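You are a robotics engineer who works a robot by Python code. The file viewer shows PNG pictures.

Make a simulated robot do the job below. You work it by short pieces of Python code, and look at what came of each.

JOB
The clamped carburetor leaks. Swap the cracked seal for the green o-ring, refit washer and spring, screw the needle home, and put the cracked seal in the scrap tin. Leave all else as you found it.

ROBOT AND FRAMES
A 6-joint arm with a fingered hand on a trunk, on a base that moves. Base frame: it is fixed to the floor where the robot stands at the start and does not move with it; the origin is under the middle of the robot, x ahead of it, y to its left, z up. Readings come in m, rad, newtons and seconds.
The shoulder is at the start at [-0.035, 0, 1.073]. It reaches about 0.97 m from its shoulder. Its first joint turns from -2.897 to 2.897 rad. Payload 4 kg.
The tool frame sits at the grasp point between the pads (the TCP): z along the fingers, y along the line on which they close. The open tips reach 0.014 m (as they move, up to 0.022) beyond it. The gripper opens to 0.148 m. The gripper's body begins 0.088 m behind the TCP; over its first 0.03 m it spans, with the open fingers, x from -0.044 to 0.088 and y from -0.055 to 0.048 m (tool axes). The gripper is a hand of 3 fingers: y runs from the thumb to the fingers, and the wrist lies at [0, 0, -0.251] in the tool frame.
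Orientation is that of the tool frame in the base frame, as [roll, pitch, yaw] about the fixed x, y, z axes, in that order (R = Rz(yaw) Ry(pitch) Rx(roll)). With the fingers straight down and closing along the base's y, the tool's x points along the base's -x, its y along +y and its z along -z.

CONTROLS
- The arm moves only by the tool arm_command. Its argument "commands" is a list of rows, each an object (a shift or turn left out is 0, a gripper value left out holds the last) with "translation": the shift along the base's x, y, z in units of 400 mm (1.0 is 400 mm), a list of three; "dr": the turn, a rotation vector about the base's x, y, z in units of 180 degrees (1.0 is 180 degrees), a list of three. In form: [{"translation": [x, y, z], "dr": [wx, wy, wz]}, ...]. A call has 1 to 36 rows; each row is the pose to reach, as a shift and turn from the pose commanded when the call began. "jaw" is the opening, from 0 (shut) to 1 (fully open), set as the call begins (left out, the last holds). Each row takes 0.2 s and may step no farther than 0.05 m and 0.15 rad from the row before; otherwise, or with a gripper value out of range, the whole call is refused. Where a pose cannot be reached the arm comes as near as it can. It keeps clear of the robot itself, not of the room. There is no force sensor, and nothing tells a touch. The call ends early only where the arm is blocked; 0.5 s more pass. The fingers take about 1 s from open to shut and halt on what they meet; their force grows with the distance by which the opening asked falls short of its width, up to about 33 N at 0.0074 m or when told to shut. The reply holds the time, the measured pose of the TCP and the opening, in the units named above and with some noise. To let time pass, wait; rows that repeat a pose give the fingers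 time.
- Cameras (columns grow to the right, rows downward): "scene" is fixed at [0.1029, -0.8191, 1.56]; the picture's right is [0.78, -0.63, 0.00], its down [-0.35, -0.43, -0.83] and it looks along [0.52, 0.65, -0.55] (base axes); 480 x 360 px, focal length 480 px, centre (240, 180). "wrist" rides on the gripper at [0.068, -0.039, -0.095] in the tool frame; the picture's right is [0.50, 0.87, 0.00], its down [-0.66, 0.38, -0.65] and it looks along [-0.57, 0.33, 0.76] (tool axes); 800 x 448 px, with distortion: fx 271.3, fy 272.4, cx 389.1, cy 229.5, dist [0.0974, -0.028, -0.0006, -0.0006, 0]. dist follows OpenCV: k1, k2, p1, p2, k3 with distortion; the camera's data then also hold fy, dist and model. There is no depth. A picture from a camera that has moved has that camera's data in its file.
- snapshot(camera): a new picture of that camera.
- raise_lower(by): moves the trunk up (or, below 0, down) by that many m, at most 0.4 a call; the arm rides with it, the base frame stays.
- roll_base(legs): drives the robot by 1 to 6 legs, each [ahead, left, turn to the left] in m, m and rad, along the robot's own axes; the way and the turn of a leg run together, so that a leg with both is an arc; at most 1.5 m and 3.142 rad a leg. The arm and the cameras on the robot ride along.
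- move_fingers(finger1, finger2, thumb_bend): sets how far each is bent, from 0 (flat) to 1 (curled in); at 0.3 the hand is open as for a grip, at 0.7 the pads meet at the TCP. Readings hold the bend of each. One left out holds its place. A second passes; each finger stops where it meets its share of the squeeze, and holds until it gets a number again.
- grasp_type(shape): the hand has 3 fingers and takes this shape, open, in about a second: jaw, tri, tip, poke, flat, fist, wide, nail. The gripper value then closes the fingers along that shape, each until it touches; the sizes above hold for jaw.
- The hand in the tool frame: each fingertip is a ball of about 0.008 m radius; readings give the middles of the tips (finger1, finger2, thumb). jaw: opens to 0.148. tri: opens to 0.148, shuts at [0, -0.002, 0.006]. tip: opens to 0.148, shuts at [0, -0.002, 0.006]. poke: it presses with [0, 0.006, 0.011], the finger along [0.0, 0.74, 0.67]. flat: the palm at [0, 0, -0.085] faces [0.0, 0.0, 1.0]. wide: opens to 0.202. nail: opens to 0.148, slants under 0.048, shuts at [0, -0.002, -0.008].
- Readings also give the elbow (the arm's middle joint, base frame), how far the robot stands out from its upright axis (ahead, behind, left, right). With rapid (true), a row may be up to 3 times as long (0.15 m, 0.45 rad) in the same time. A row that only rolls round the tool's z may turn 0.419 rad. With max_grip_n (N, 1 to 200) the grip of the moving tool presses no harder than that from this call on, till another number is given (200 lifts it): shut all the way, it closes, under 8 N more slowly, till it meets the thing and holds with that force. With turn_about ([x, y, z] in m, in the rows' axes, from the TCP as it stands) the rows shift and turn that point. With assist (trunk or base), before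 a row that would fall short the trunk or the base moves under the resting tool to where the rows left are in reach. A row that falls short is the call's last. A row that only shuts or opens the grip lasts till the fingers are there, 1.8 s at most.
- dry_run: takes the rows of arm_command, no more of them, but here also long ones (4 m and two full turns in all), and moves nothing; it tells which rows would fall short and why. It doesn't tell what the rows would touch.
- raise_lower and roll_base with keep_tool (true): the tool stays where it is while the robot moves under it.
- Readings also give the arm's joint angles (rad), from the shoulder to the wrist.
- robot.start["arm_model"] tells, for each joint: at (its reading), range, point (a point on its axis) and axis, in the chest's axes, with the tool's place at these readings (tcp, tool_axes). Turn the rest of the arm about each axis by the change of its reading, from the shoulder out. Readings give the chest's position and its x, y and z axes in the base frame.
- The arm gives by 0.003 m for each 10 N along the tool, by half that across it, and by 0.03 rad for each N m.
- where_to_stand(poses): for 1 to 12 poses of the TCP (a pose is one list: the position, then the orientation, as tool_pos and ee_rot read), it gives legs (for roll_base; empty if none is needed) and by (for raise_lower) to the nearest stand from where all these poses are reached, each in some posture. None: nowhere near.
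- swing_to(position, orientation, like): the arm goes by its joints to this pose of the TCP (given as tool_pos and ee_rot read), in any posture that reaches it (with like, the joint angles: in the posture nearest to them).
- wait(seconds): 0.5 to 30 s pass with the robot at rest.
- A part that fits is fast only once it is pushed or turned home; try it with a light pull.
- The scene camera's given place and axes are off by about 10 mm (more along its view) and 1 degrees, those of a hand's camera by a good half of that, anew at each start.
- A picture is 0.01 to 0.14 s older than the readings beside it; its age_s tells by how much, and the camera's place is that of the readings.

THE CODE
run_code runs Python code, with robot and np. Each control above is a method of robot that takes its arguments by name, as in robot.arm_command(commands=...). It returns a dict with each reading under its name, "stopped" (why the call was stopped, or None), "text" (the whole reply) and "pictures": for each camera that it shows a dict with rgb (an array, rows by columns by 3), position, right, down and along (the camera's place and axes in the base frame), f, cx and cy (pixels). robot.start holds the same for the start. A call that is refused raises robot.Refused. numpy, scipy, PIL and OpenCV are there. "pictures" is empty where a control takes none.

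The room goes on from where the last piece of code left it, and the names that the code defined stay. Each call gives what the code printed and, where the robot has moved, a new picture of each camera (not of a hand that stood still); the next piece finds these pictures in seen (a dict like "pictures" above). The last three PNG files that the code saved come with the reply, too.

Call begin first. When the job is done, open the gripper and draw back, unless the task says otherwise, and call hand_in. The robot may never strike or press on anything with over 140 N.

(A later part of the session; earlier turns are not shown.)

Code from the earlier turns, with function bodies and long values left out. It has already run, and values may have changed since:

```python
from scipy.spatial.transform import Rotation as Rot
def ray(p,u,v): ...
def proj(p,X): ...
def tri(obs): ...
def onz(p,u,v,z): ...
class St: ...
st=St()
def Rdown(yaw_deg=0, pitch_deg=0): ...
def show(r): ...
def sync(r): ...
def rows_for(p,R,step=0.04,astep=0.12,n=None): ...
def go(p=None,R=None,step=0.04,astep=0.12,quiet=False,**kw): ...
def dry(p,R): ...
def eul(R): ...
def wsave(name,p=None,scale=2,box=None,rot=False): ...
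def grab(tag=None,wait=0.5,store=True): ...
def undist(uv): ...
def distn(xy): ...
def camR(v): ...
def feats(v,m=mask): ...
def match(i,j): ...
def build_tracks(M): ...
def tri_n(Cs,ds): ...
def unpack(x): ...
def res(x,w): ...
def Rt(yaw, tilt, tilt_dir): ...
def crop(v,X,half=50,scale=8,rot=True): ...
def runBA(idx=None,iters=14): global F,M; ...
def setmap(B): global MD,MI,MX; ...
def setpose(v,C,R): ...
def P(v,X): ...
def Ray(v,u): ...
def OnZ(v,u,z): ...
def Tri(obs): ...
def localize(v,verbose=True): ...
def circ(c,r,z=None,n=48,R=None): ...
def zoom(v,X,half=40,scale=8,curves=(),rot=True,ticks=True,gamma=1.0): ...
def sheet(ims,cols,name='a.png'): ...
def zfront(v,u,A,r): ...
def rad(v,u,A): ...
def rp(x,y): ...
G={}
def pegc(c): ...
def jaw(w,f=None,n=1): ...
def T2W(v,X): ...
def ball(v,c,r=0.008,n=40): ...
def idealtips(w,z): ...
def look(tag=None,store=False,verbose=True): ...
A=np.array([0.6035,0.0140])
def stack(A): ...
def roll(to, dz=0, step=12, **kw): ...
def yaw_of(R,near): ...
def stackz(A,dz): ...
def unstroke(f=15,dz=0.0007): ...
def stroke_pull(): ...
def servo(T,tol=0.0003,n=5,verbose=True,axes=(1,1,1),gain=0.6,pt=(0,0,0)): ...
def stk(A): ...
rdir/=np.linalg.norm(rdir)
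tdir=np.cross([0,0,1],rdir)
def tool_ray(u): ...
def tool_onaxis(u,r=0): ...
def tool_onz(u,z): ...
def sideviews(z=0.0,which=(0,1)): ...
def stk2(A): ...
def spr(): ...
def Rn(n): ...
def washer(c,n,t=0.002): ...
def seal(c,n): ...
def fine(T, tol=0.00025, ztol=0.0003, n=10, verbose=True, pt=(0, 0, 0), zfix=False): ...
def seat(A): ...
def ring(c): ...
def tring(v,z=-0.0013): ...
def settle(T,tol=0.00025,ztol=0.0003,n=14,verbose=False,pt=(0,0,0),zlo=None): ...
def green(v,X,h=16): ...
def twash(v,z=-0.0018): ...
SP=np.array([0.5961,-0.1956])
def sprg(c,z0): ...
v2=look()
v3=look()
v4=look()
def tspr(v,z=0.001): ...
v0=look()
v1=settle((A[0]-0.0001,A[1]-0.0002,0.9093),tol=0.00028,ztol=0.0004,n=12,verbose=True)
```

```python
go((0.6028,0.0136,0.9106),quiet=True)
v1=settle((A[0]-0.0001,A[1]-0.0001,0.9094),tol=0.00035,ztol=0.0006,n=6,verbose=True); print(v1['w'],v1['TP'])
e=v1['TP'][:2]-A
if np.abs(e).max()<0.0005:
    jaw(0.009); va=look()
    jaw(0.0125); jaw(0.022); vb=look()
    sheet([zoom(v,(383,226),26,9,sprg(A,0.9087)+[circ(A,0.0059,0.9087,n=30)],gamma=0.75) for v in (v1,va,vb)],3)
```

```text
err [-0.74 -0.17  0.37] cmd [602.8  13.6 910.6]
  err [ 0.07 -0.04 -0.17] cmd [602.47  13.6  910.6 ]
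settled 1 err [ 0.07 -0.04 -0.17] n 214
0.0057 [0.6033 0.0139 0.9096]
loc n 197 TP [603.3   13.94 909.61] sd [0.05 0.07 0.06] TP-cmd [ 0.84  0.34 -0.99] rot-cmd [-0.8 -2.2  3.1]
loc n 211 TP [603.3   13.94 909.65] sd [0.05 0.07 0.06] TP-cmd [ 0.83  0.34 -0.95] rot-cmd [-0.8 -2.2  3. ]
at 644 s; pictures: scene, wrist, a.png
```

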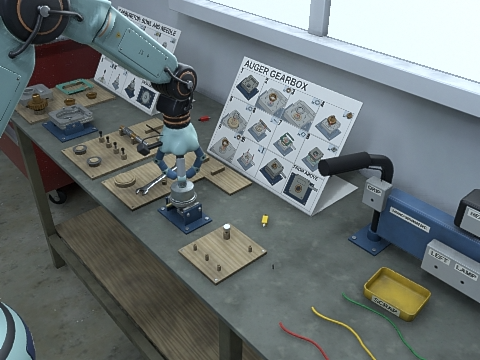

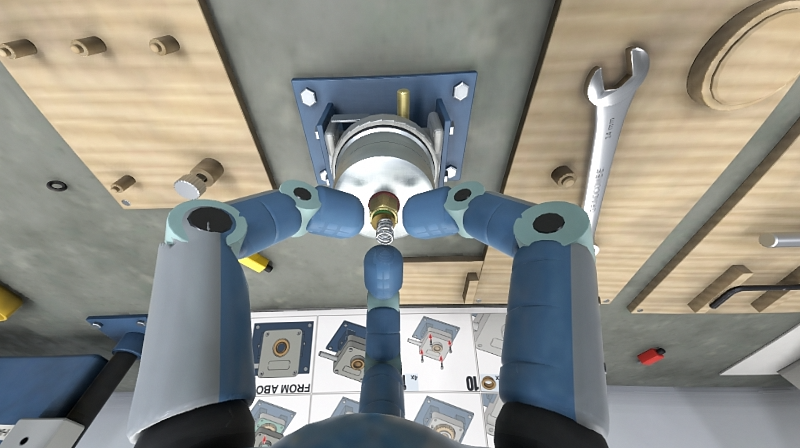

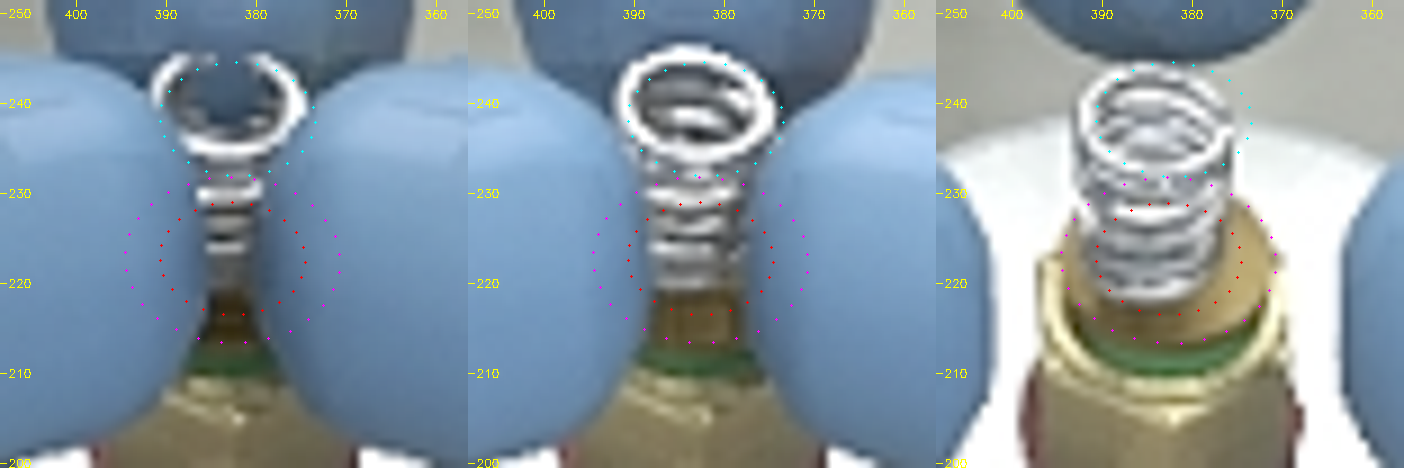

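```python
jaw(0.013,f=2); jaw(0.0088); va=look()
jaw(0.0125); jaw(0.024); vb=look()
go(st.p+[0,0,0.004],step=0.002,quiet=True)
roll(-120); vd=look(); roll(60); ve=look(); roll(-30)
sheet([zoom(v,[*A,0.913],26,9,sprg(A,0.9087)+[circ(A,0.0059,0.9087,n=30)],gamma=1.0) for v in (va,vb,vd,ve)],2)
```

```text
loc n 215 TP [603.28  13.87 909.61] sd [0.05 0.07 0.06] TP-cmd [ 0.82  0.27 -0.99] rot-cmd [-0.7 -2.4  3.2]
loc n 218 TP [603.3   13.91 909.67] sd [0.05 0.07 0.06] TP-cmd [ 0.83  0.31 -0.93] rot-cmd [-0.6 -2.1  3.1]
loc n 84 TP [602.98  14.   913.89] sd [0.14 0.11 0.18] TP-cmd [ 0.52  0.4  -0.71] rot-cmd [-0.1 -4.  -0.7]
loc n 135 TP [603.09  14.65 913.53] sd [0.1  0.08 0.15] TP-cmd [ 0.63  1.05 -1.07] rot-cmd [-1.8  2.8  0.2]
at 658 s; pictures: scene, wrist, a.png
```

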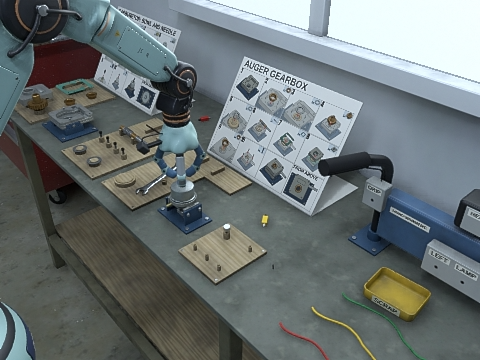

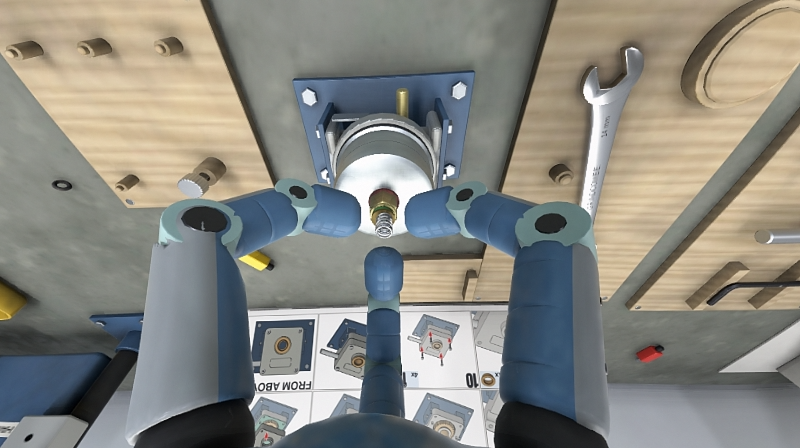

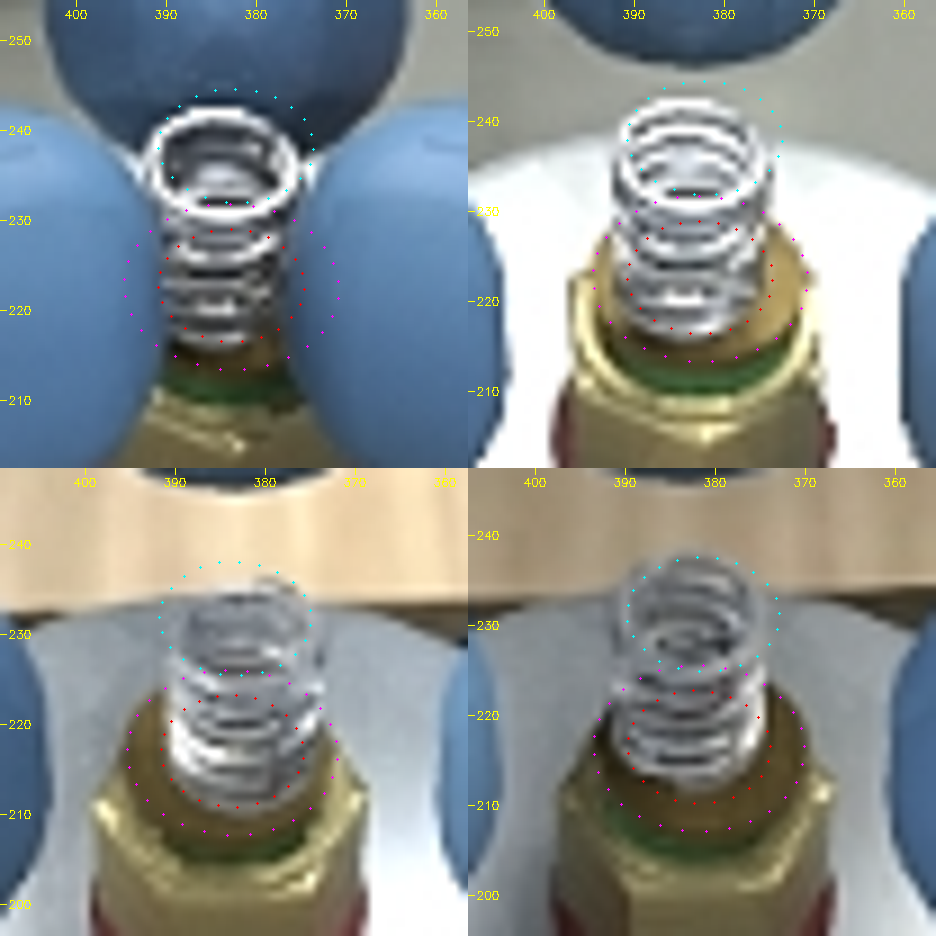

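```python
go(st.p+[0,0,-0.0035],step=0.002,quiet=True)
v1=settle((A[0]+0.0001,A[1]-0.0001,0.9097),tol=0.00028,ztol=0.0005,n=12); print(v1['TP'])
jaw(0.012,f=2); jaw(0.0076); va=look(); print(va['w'])
jaw(0.011); jaw(0.024); vb=look()
go(st.p+[0,0,0.004],step=0.002,quiet=True)
roll(-120); vd=look(); roll(60); ve=look(); roll(-30)
def sprg(c,z0): return [circ(c,0.004,z0+0.001,n=24),circ(c,0.004,z0+0.0108,n=24)]
sheet([zoom(v,[*A,0.913],26,9,sprg(A,0.9087)+[circ(A,0.0059,0.9087,n=30)],gamma=1.0) for v in (va,vb,vd,ve)],2)
```

```text
settled 8 err [ 0.13 -0.03  0.28] n 199
[0.6035 0.0139 0.9094]
loc n 221 TP [603.43  14.   909.46] sd [0.05 0.07 0.06] TP-cmd [ 0.66  0.55 -1.31] rot-cmd [ 0.2 -0.4  1. ]
0.0081
loc n 191 TP [603.46  13.94 909.49] sd [0.05 0.07 0.06] TP-cmd [ 0.7   0.49 -1.28] rot-cmd [ 0.4 -0.2  1.2]
loc n 85 TP [603.13  14.29 913.56] sd [0.14 0.1  0.16] TP-cmd [ 0.36  0.85 -1.21] rot-cmd [-1.6  2.2 -1.6]
loc n 135 TP [603.47  14.86 913.95] sd [0.1  0.08 0.14] TP-cmd [ 0.71  1.42 -0.81] rot-cmd [ 1.1  3.8 -3.6]
at 680 s; pictures: scene, wrist, a.png
```

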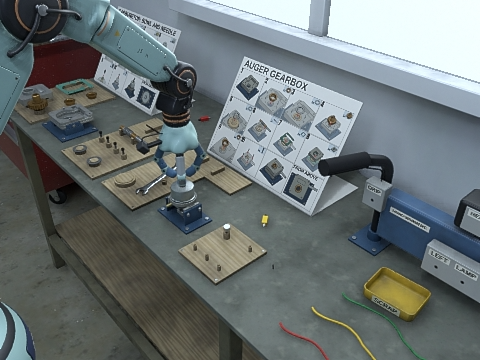

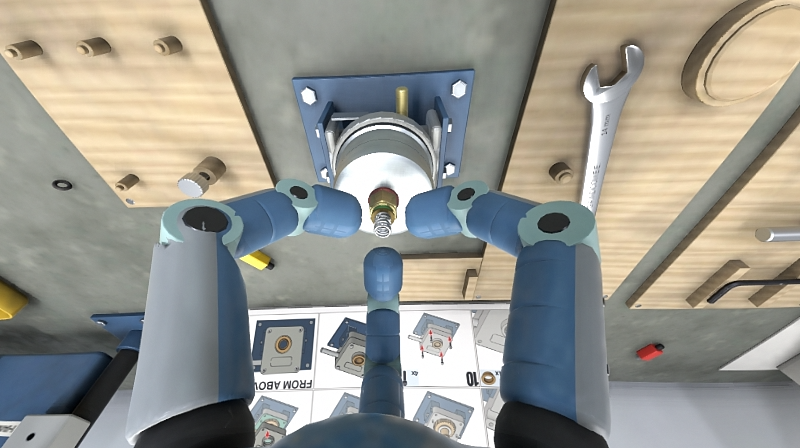

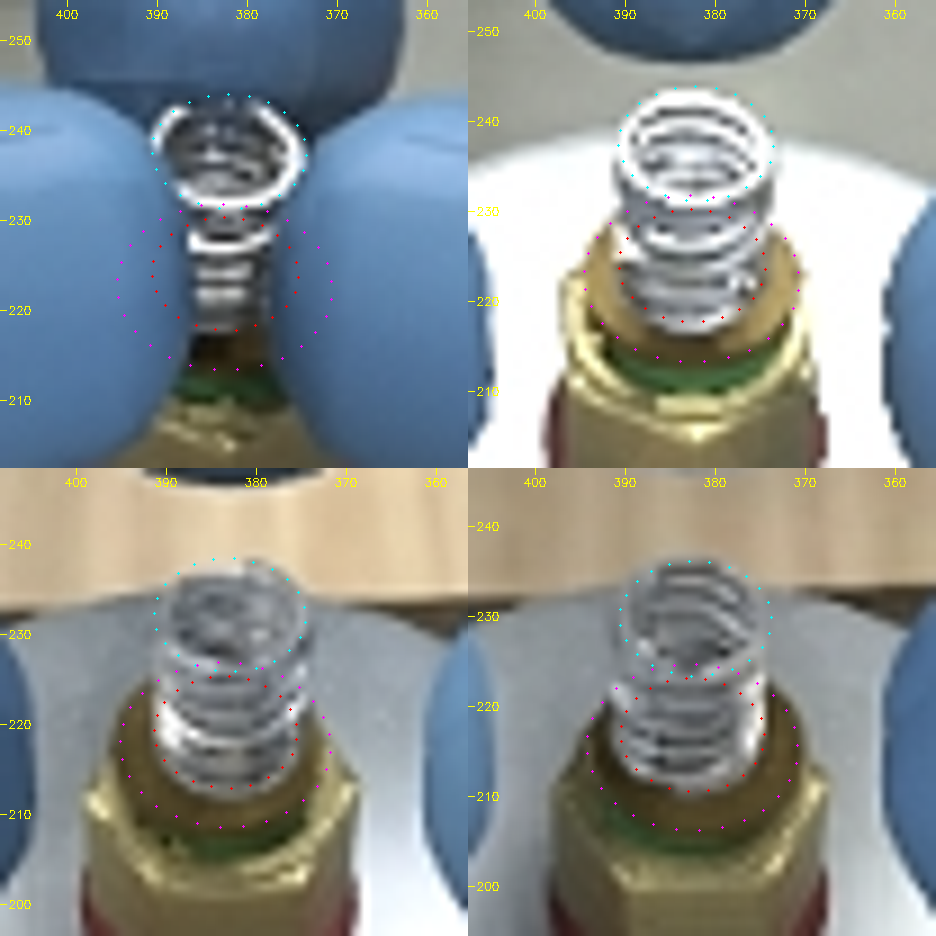

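```python
go(st.p+[0,0,0.02],step=0.005,quiet=True)
go((*A,0.97),step=0.015,quiet=True)
Bx=G['bush'].copy()
go((*Bx[:2],0.97),step=0.03,quiet=True)
robot.grasp_type(shape='jaw'); jaw(0.034,f=6)
go((*Bx[:2],0.852),step=0.02,quiet=True); na=look()
roll(-120); nb=look(); roll(60); nc=look(); roll(-30)
sheet([zoom(v,[*Bx[:2],0.835],28,9,[circ(Bx,0.008,0.843),circ(Bx,0.008,0.8342),circ(Bx,0.008)]) for v in (na,nb,nc)],3)
```

```text
loc n 82 TP [ 630.29 -124.37  850.91] sd [0.04 0.06 0.07] TP-cmd [ 0.56  0.69 -1.09] rot-cmd [ 0.9 -4.3  0.6]
loc n 53 TP [ 630.17 -124.24  850.83] sd [0.1  0.09 0.14] TP-cmd [ 0.44  0.82 -1.17] rot-cmd [2.3 0.5 0.2]
loc n 36 TP [ 630.8  -124.08  850.61] sd [0.13 0.11 0.16] TP-cmd [ 1.07  0.98 -1.39] rot-cmd [2.  4.6 1.4]
at 698 s; pictures: scene, wrist, a.png
```

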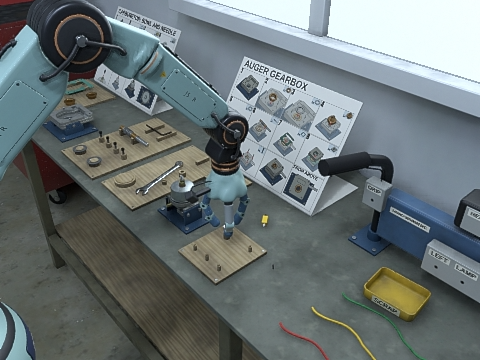

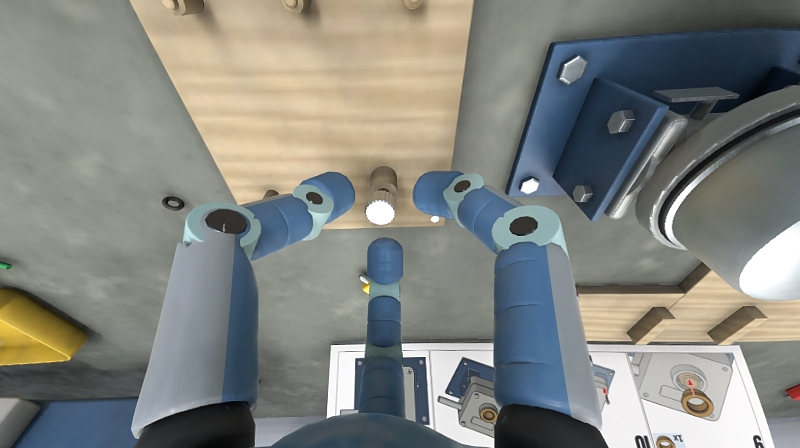

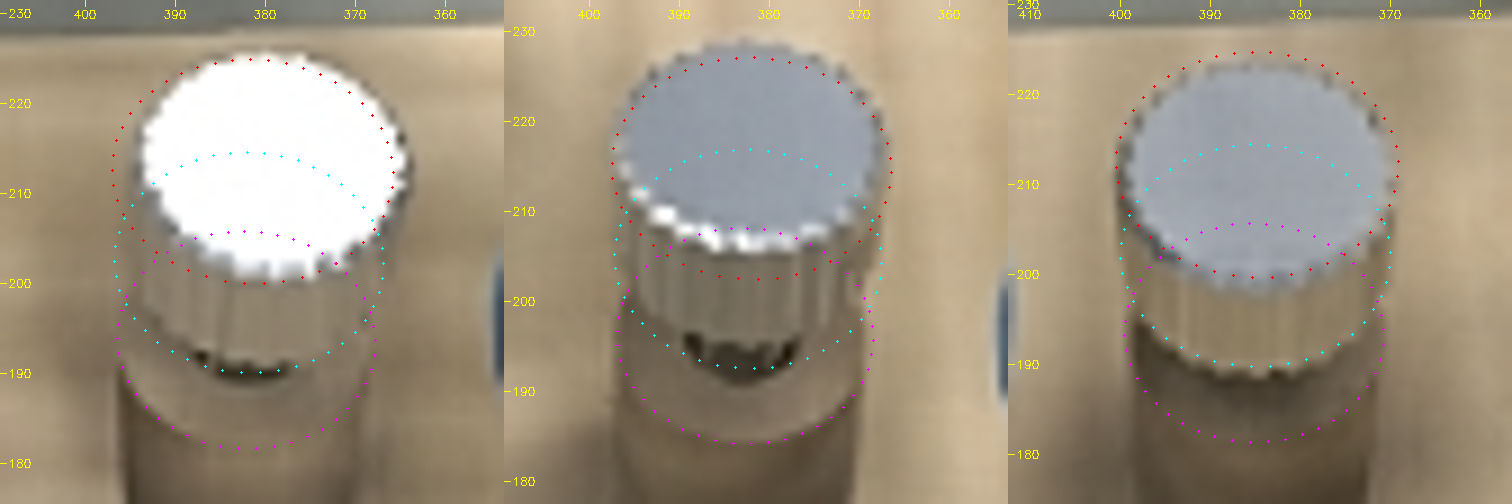

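```python
go((Bx[0]-0.0005,Bx[1]-0.0004,0.8462),step=0.003,quiet=True)
v0=settle((Bx[0],Bx[1]+0.0002,0.8451),tol=0.00028,ztol=0.0005,n=12)
jaw(0.020,f=2); jaw(0.0165); va=look()
jaw(0.0,f=6); vb=look(); print(vb['w'],vb['tips'])
go(st.p+[0,0,0.03],step=0.003,quiet=True); vc=look()
go(st.p+[0,0,0.09],step=0.015,quiet=True); vd=look()
def tneedle(v,z0=0.0016,L=0.0345): return [T2W(v,circ([0,0,z0+0.0004],0.008,n=30)),T2W(v,circ([0,0,z0+0.009],0.008,n=30)),T2W(v,np.array([[0,0,z] for z in np.linspace(z0+0.009,z0+L,8)]))]
sheet([zoom(v,(383,208),30,8,tneedle(v)) for v in (va,vb,vc,vd)],2)
```

```text
settled 12 err [ 0.45 -0.11 -0.44] n 67
loc n 78 TP [ 629.28 -124.71  845.62] sd [0.04 0.06 0.07] TP-cmd [ 0.1   0.25 -0.58] rot-cmd [ 1.  -4.7  2.6]
loc n 67 TP [ 629.36 -124.64  845.5 ] sd [0.05 0.07 0.08] TP-cmd [ 0.18  0.31 -0.7 ] rot-cmd [ 0.8 -4.9  2.7]
0.0154 [[ 0.0108  0.007   0.005 ]
 [-0.0124  0.0076  0.0048]
 [-0.0002 -0.0154  0.0042]]
loc n 127 TP [ 629.85 -124.18  875.15] sd [0.05 0.06 0.08] TP-cmd [ 0.68  0.78 -1.05] rot-cmd [ 1.1 -4.4  2.7]
loc n 241 TP [ 629.67 -124.06  965.77] sd [0.07 0.07 0.07] TP-cmd [ 0.49  0.89 -0.43] rot-cmd [ 1.2 -4.9  2.5]
at 718 s; pictures: scene, wrist, a.png
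```

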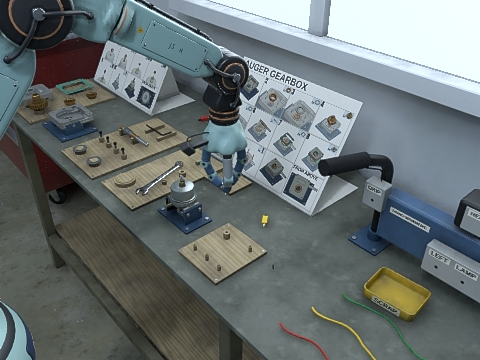

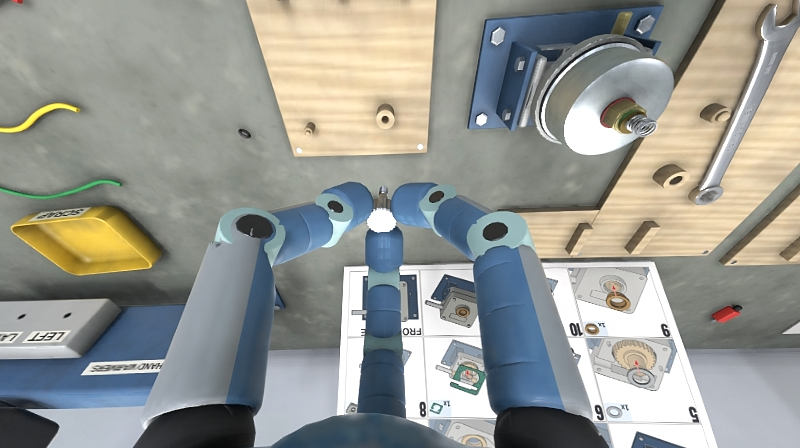

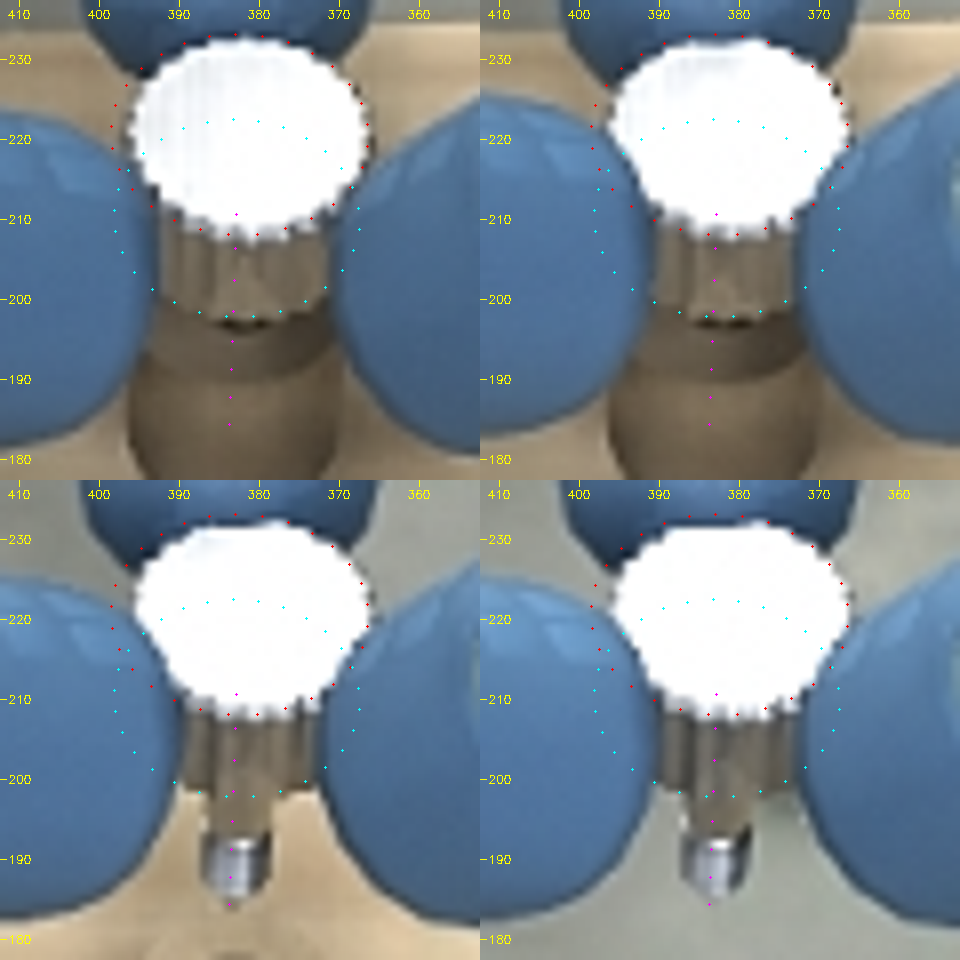

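```python
tipT=tool_onz((383.2,183.7),0.0367); headT=tool_onz((380.8,219.7),0.0021); print(tipT,headT,tipT@rdir,headT@rdir)
tipT=tdir*(tipT@tdir)+[0,0,0.0367]; headT=tdir*(headT@tdir)+[0,0,0.0021]
nT=tipT-headT; nT/=np.linalg.norm(nT)
Rb=Rdown(-30); nw=Rb.apply(nT); Rneedle=Rot.from_rotvec(np.cross(nw,[0,0,-1.]))*Rb
print(Rneedle.apply(nT))
p=np.array([*A,0.935])-Rneedle.apply(tipT)
go((p[0],p[1],0.975),Rneedle,step=0.015,quiet=True)
go(p+[-0.0003,-0.0003,-0.009],step=0.004,quiet=True)
v0=settle((*A,0.923),pt=tipT,tol=0.0003,ztol=0.002,n=10); print(v0['TR'].apply(nT),v0['w'])
go(st.p-[0,0,0.006],step=0.0015,quiet=True); v1=look(); print('tip',T2W(v1,tipT))
def tn(v): return [T2W(v,np.linspace(headT,tipT,10))]
sheet([zoom(v,(383,192),30,9,sprg(A,0.9087)+tn(v)) for v in (v0,v1)],2)
```

```text
[-0.0001 -0.0004  0.0367] [ 0.0003 -0.0012  0.0021] 9.586781600866896e-05 0.0008018126455895095
[ 0.  0. -1.]
settled 0 err [-0.23 -0.29 -1.7 ] n 316
[ 0.0003  0.0075 -1.    ] 0.0155
loc n 320 TP [603.01  15.72 955.71] sd [0.06 0.07 0.05] TP-cmd [-0.22  1.09 -0.98] rot-cmd [ 7.3 -0.5  3.7]
tip [0.603  0.0151 0.919 ]
at 724 s; pictures: scene, wrist, a.png
```

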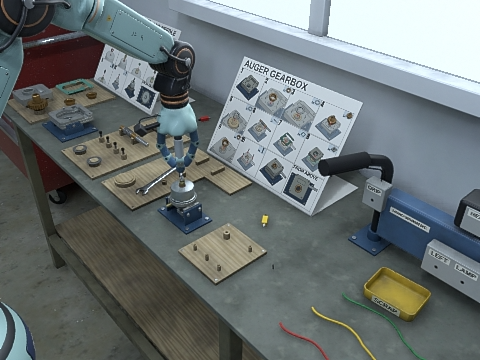

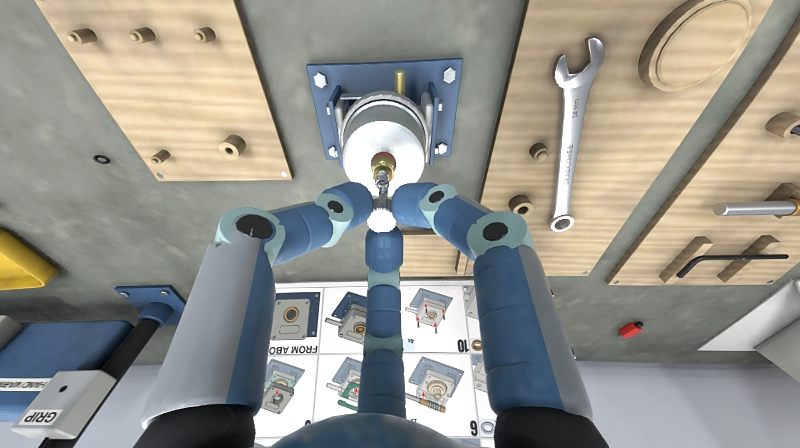

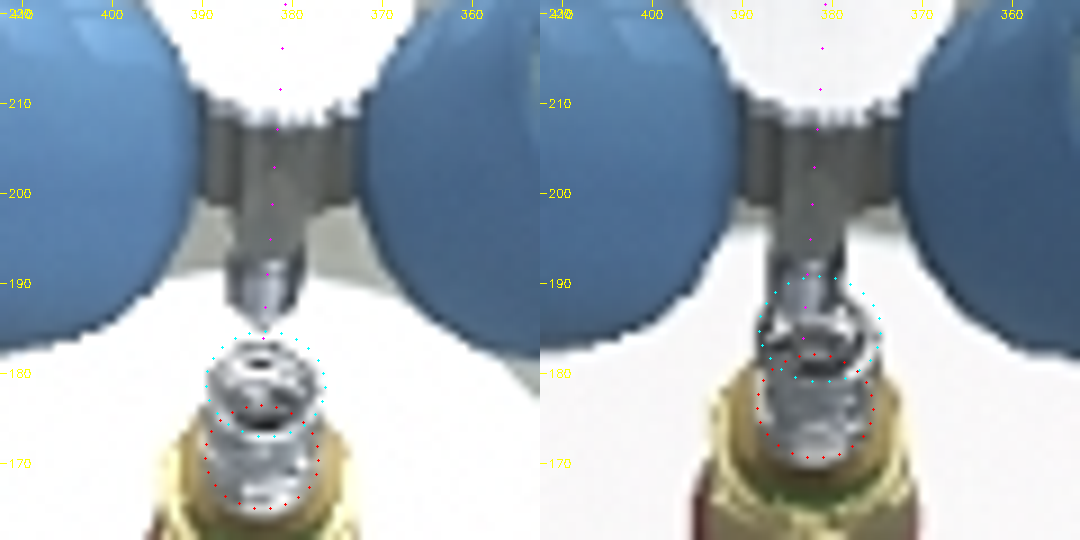

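```python
vs=[]
v=settle((*A,0.919),pt=tipT,tol=0.0004,ztol=0.002,n=6); 
for k in range(4):
    e=A-T2W(v,tipT)[:2]
    go(st.p+[0.45*e[0],0.45*e[1],-0.002],step=0.001,quiet=True); v=look(verbose=False); vs.append(v)
    print(np.round((T2W(v,tipT)-[*A,0])*1e3,2),np.round((v['TP']-st.p)*1e3,2))
sheet([zoom(v,(383,192),26,9,sprg(A,0.9087)+[circ(A,0.0059,0.9087,n=30)]) for v in vs],2)
```

```text
settled 1 err [-0.31 -0.39  0.06] n 305
[ -0.3   -0.41 916.87] [-0.09  0.64 -1.12]
[  0.03  -0.08 915.18] [ 0.1   0.78 -0.82]
[  0.     0.03 913.44] [ 0.08  0.86 -0.56]
[  0.05   0.05 911.26] [ 0.12  0.89 -0.73]
at 731 s; pictures: scene, wrist, a.png
```

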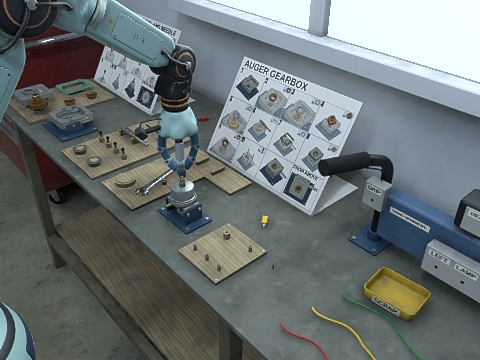

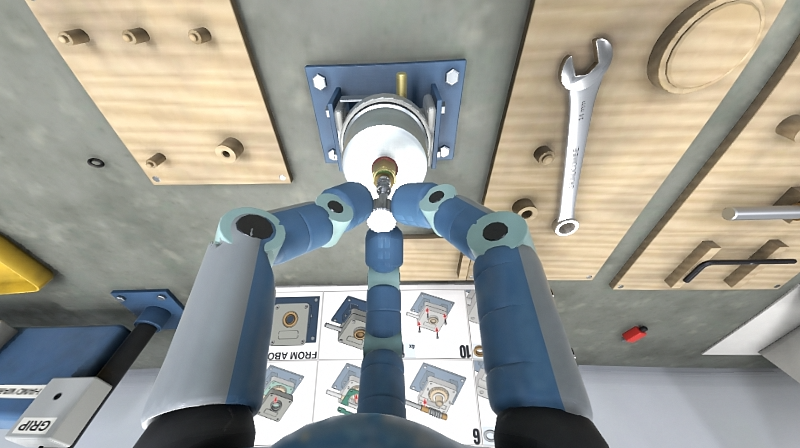

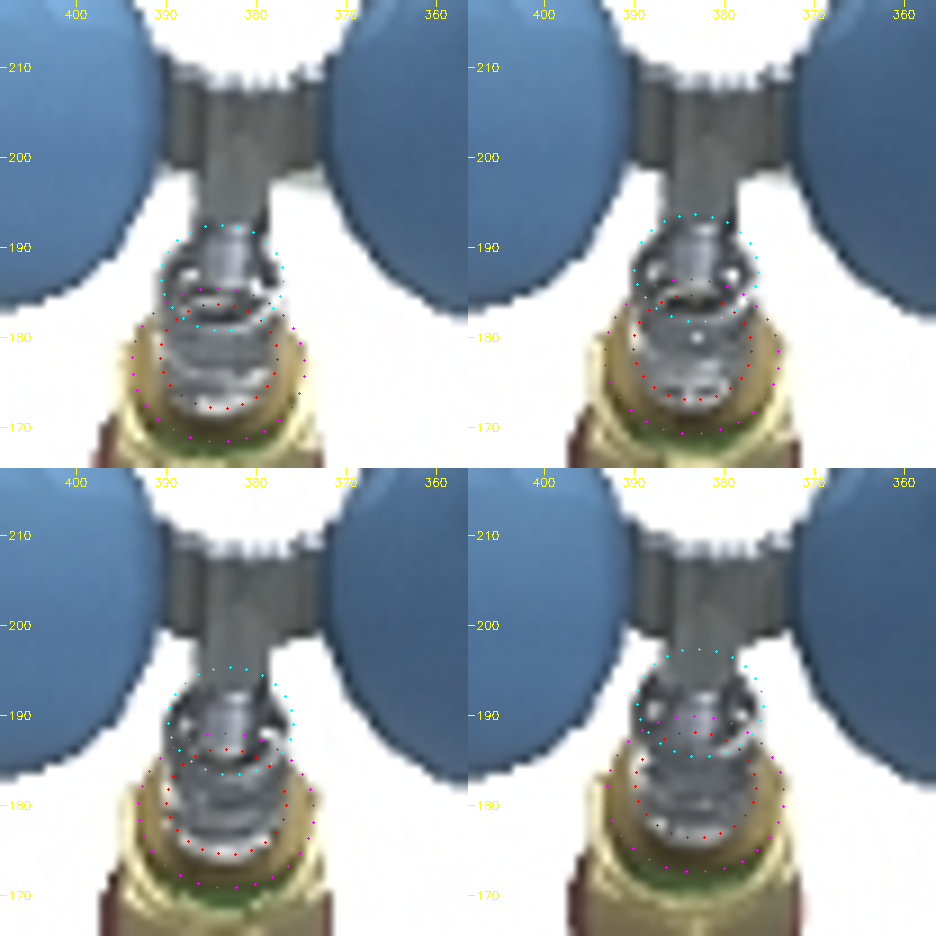

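```python
vs=[]
for k in range(6):
    e=A-T2W(v,tipT)[:2]
    go(st.p+[0.45*e[0],0.45*e[1],-0.002],step=0.001,quiet=True); v=look(verbose=False); vs.append(v)
    print(np.round((T2W(v,tipT)-[*A,0])*1e3,2),np.round((v['TP']-st.p)*1e3,2),v['w'])
    if v['TP'][2]-st.p[2]>0.0003: break
sheet([zoom(v,(383,203),32,8,sprg(A,0.9087)+[circ(A,0.0059,0.9087,n=30)]) for v in vs],3)
```

```text
[  0.19   0.01 908.94] [ 0.31  0.87 -1.05] 0.015
[  0.27   0.1  906.76] [ 0.46  0.96 -1.24] 0.0152
[  0.35   0.1  904.57] [ 0.66  1.01 -1.42] 0.0152
[  0.4    0.01 902.99] [ 0.88  0.96 -1.  ] 0.0152
[  0.43   0.13 901.89] [ 1.08  1.09 -0.11] 0.0151
[  0.02  -0.23 899.5 ] [ 0.88  0.79 -0.5 ] 0.015
at 739 s; pictures: scene, wrist, a.png
```

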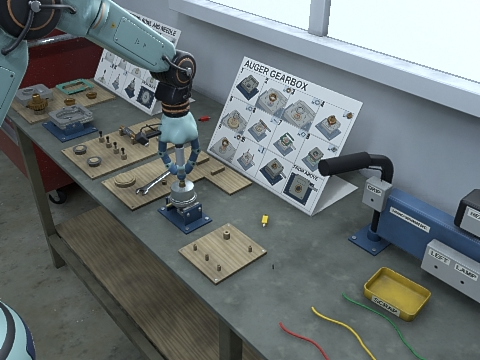

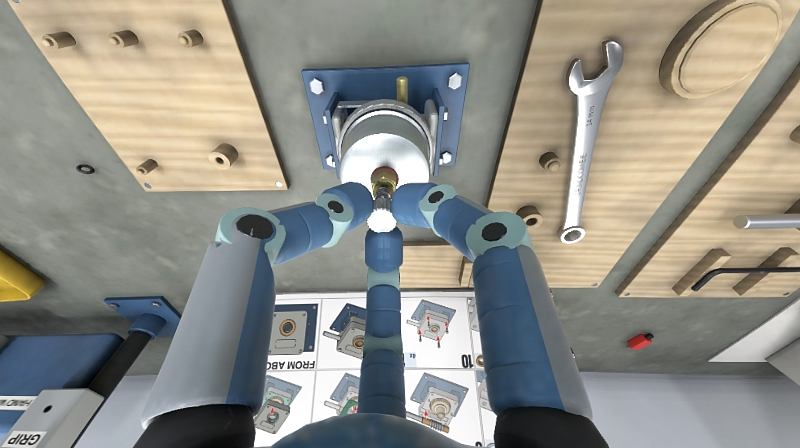

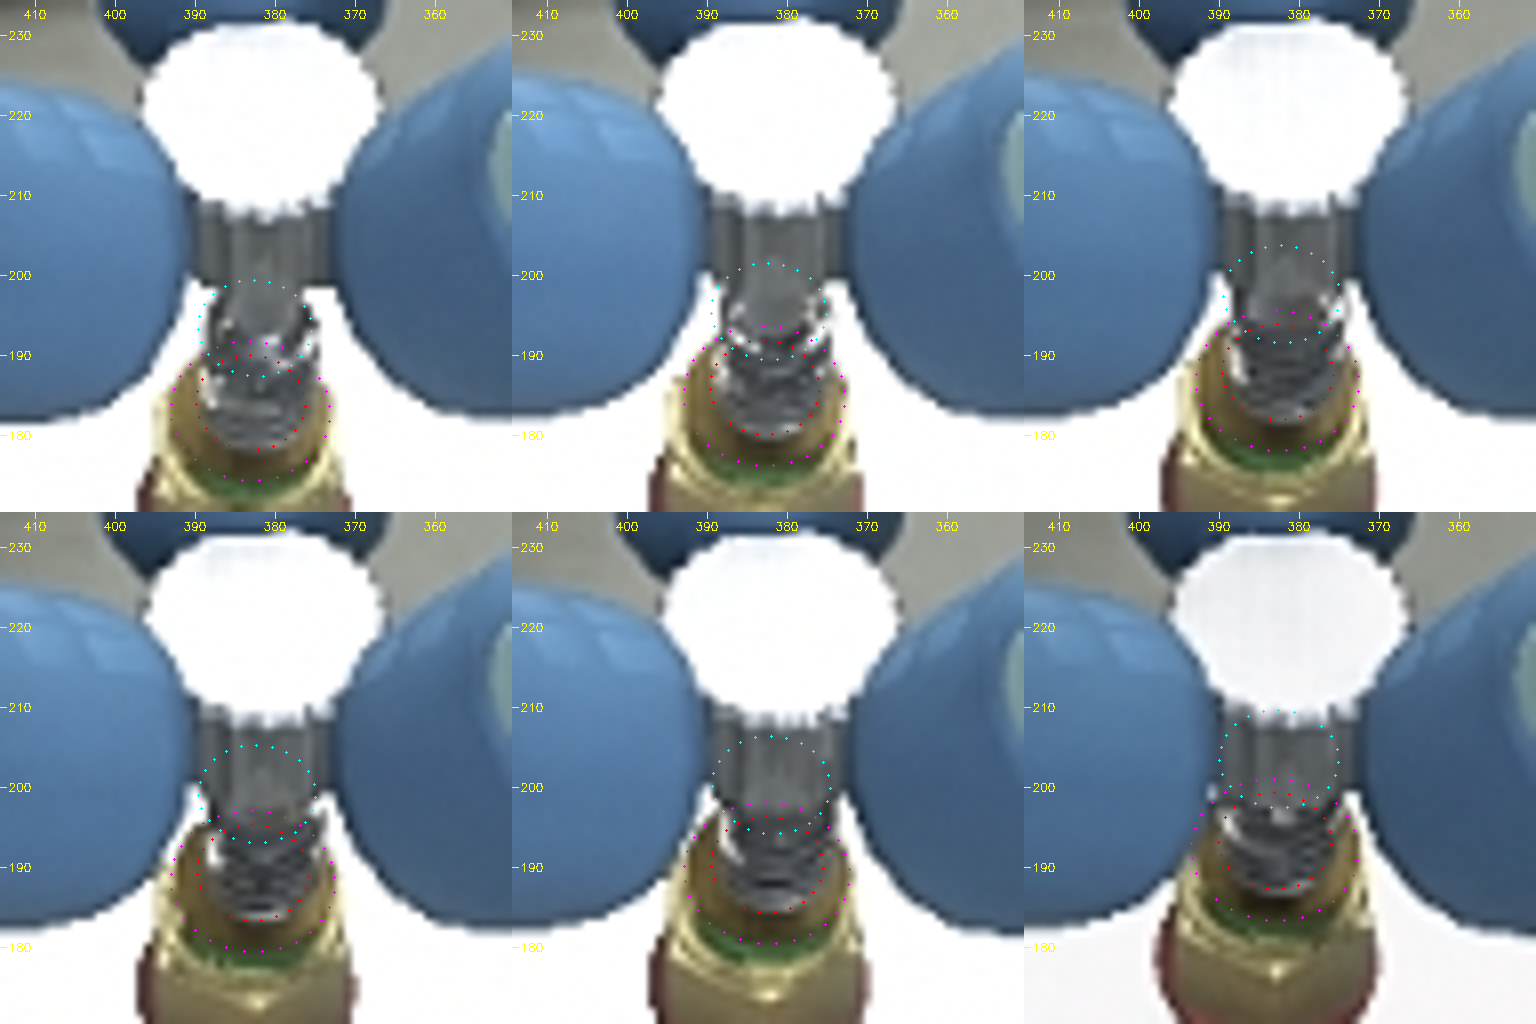

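```python
go(st.p+[0,0,-0.0012],step=0.001,quiet=True); va=look()
jaw(0.020); jaw(0.032); vb=look()
go((0.6031,0.0133,0.9358),Rdown(-30),quiet=True); st.yaw=-30
roll(80,step=20); vc=look()
sheet([zoom(v,[*A,0.92],32,8,stackz(A,0.0035)) for v in (va,vb,vc)],3)
```

```text
loc n 267 TP [603.55  14.58 934.96] sd [0.05 0.07 0.06] TP-cmd [ 0.88  0.94 -0.53] rot-cmd [ 7.7 -0.   3.8]
loc n 268 TP [603.46  14.44 935.17] sd [0.05 0.06 0.06] TP-cmd [ 0.78  0.8  -0.32] rot-cmd [ 7.4 -0.1  3.8]
loc n 96 TP [603.71  14.68 935.21] sd [0.12 0.09 0.18] TP-cmd [ 0.61  1.38 -0.59] rot-cmd [-1.7 -0.  -1.9]
at 745 s; pictures: scene, wrist, a.png
```

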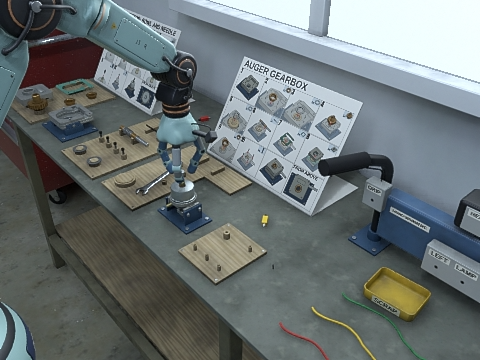

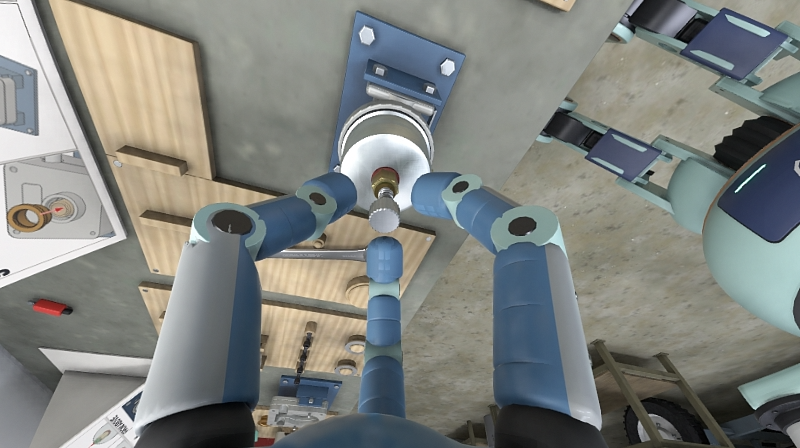

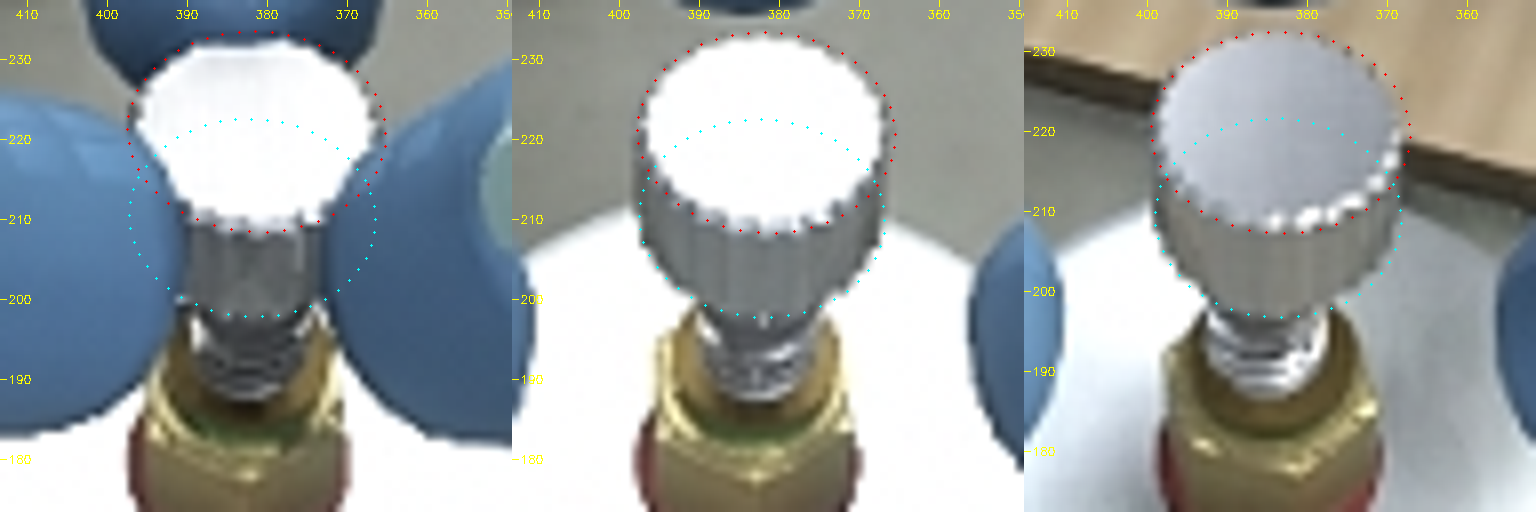

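```python
v0=settle((*A,0.9347),tol=0.0004,ztol=0.0005,n=6)
jaw(0.02,f=3); jaw(0.0,f=10); va=look(); print(va['w'])
go(st.p+[0,0,-0.0006],quiet=True)
roll(-10,dz=-0.0002,step=6); vb=look()
roll(-230,dz=-0.0005,step=10); vc=look()
jaw(0.032); vd=look()
roll(80,step=20); ve=look()
sheet([zoom(v,[*A,0.92],32,8,stackz(A,0.0028)) for v in (va,vb,vc,vd,ve)],3)
```

```text
settled 6 err [-0.14 -0.64  0.55] n 97
loc n 86 TP [604.1   14.19 934.01] sd [0.13 0.1  0.18] TP-cmd [ 1.2   1.5  -1.52] rot-cmd [-1.9  1.  -2.1]
0.0115
loc n 269 TP [603.55  13.56 933.25] sd [0.06 0.06 0.06] TP-cmd [ 0.66  0.87 -1.47] rot-cmd [-3.  -0.9  1.5]
loc n 61 TP [603.58  14.67 932.68] sd [0.17 0.17 0.09] TP-cmd [ 0.68  1.98 -1.55] rot-cmd [ 3.5  1.7 -0.7]
loc n 59 TP [603.37  14.56 932.45] sd [0.17 0.16 0.1 ] TP-cmd [ 0.47  1.86 -1.77] rot-cmd [ 4.   1.5 -0.8]
loc n 101 TP [603.58  13.84 933.79] sd [0.13 0.09 0.17] TP-cmd [ 0.68  1.15 -0.43] rot-cmd [-0.7  2.9 -1.3]
at 769 s; pictures: scene, wrist, a.png
```

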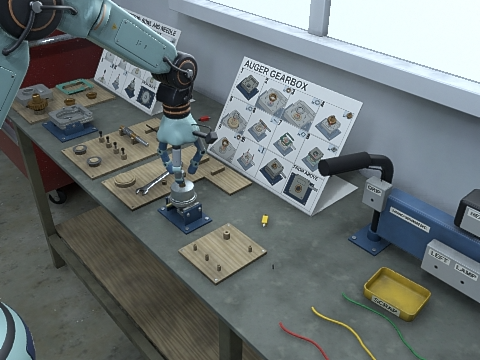

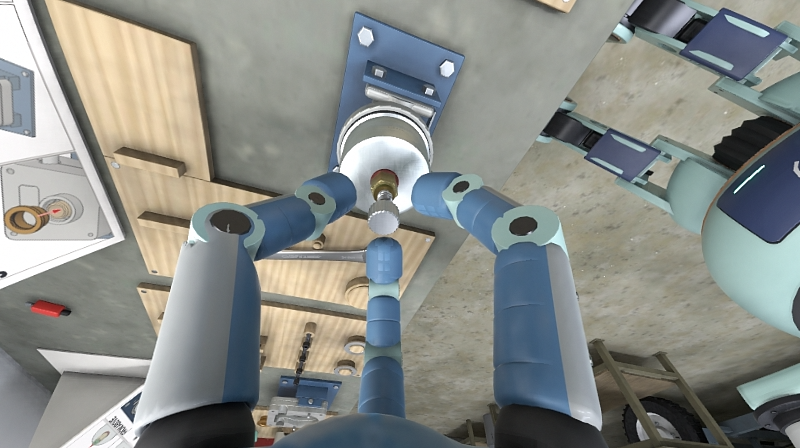

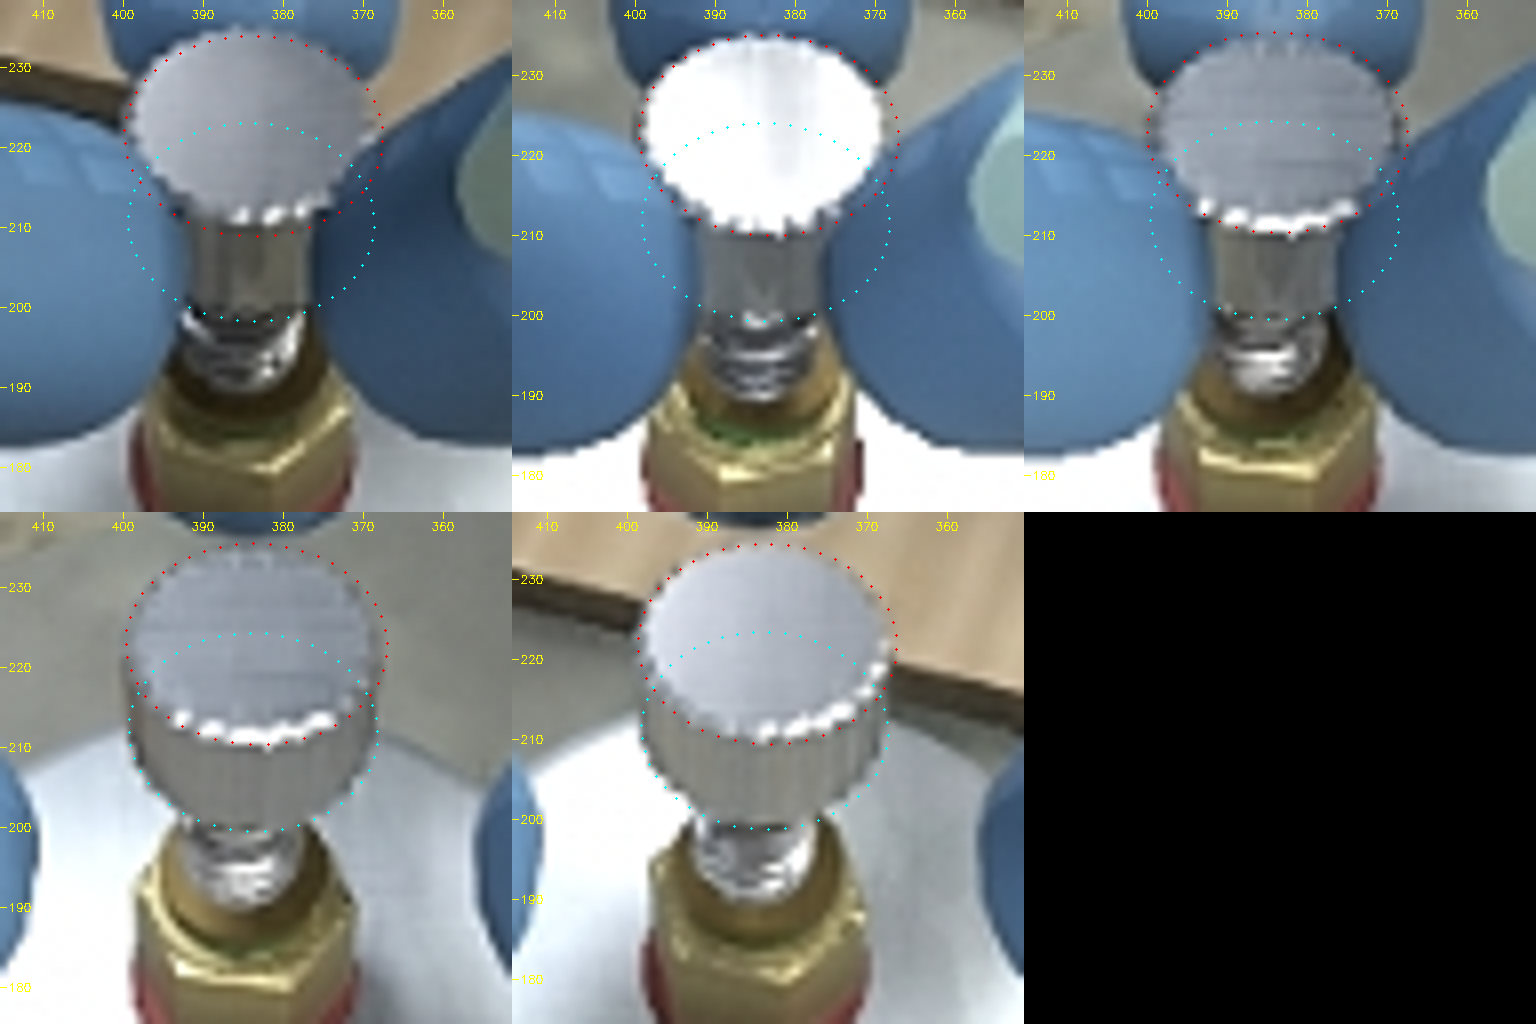

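```python
def instroke(f=12,dz=-0.0007,to=-230,step=11):
    jaw(0.0,f=f)
    roll(to,dz=dz,step=step); va=look(verbose=False)
    jaw(0.032); roll(80,step=20); vb=look(verbose=False)
    print('TP',np.round(va['TP']*1e3,2),'TP-cmd',np.round((va['TP']-va['cp'])*1e3,2),'rot',np.round((va['TR']*va['cR'].inv()).as_rotvec()*1e3,1),'w',va['w'])
    return va,vb
go(st.p+[0,0,0.0004],quiet=True)
ims=[]
for k in range(3):
    va,vb=instroke(); ims.append(zoom(vb,[*A,0.92],32,8,stackz(A,0.0021-0.0007*k)))
sheet(ims,3)
```

```text
TP [603.77  13.87 932.41] TP-cmd [ 0.88  1.18 -1.52] rot [ 6.3  1.4 -5.4] w 0.0113
TP [603.87  13.77 931.96] TP-cmd [ 0.97  1.07 -1.27] rot [ 1.7  2.5 -2.7] w 0.0124
TP [603.68  13.96 930.93] TP-cmd [ 0.78  1.27 -1.59] rot [ 1.3  1.  -0.6] w 0.0119
at 809 s; pictures: scene, wrist, a.png
```

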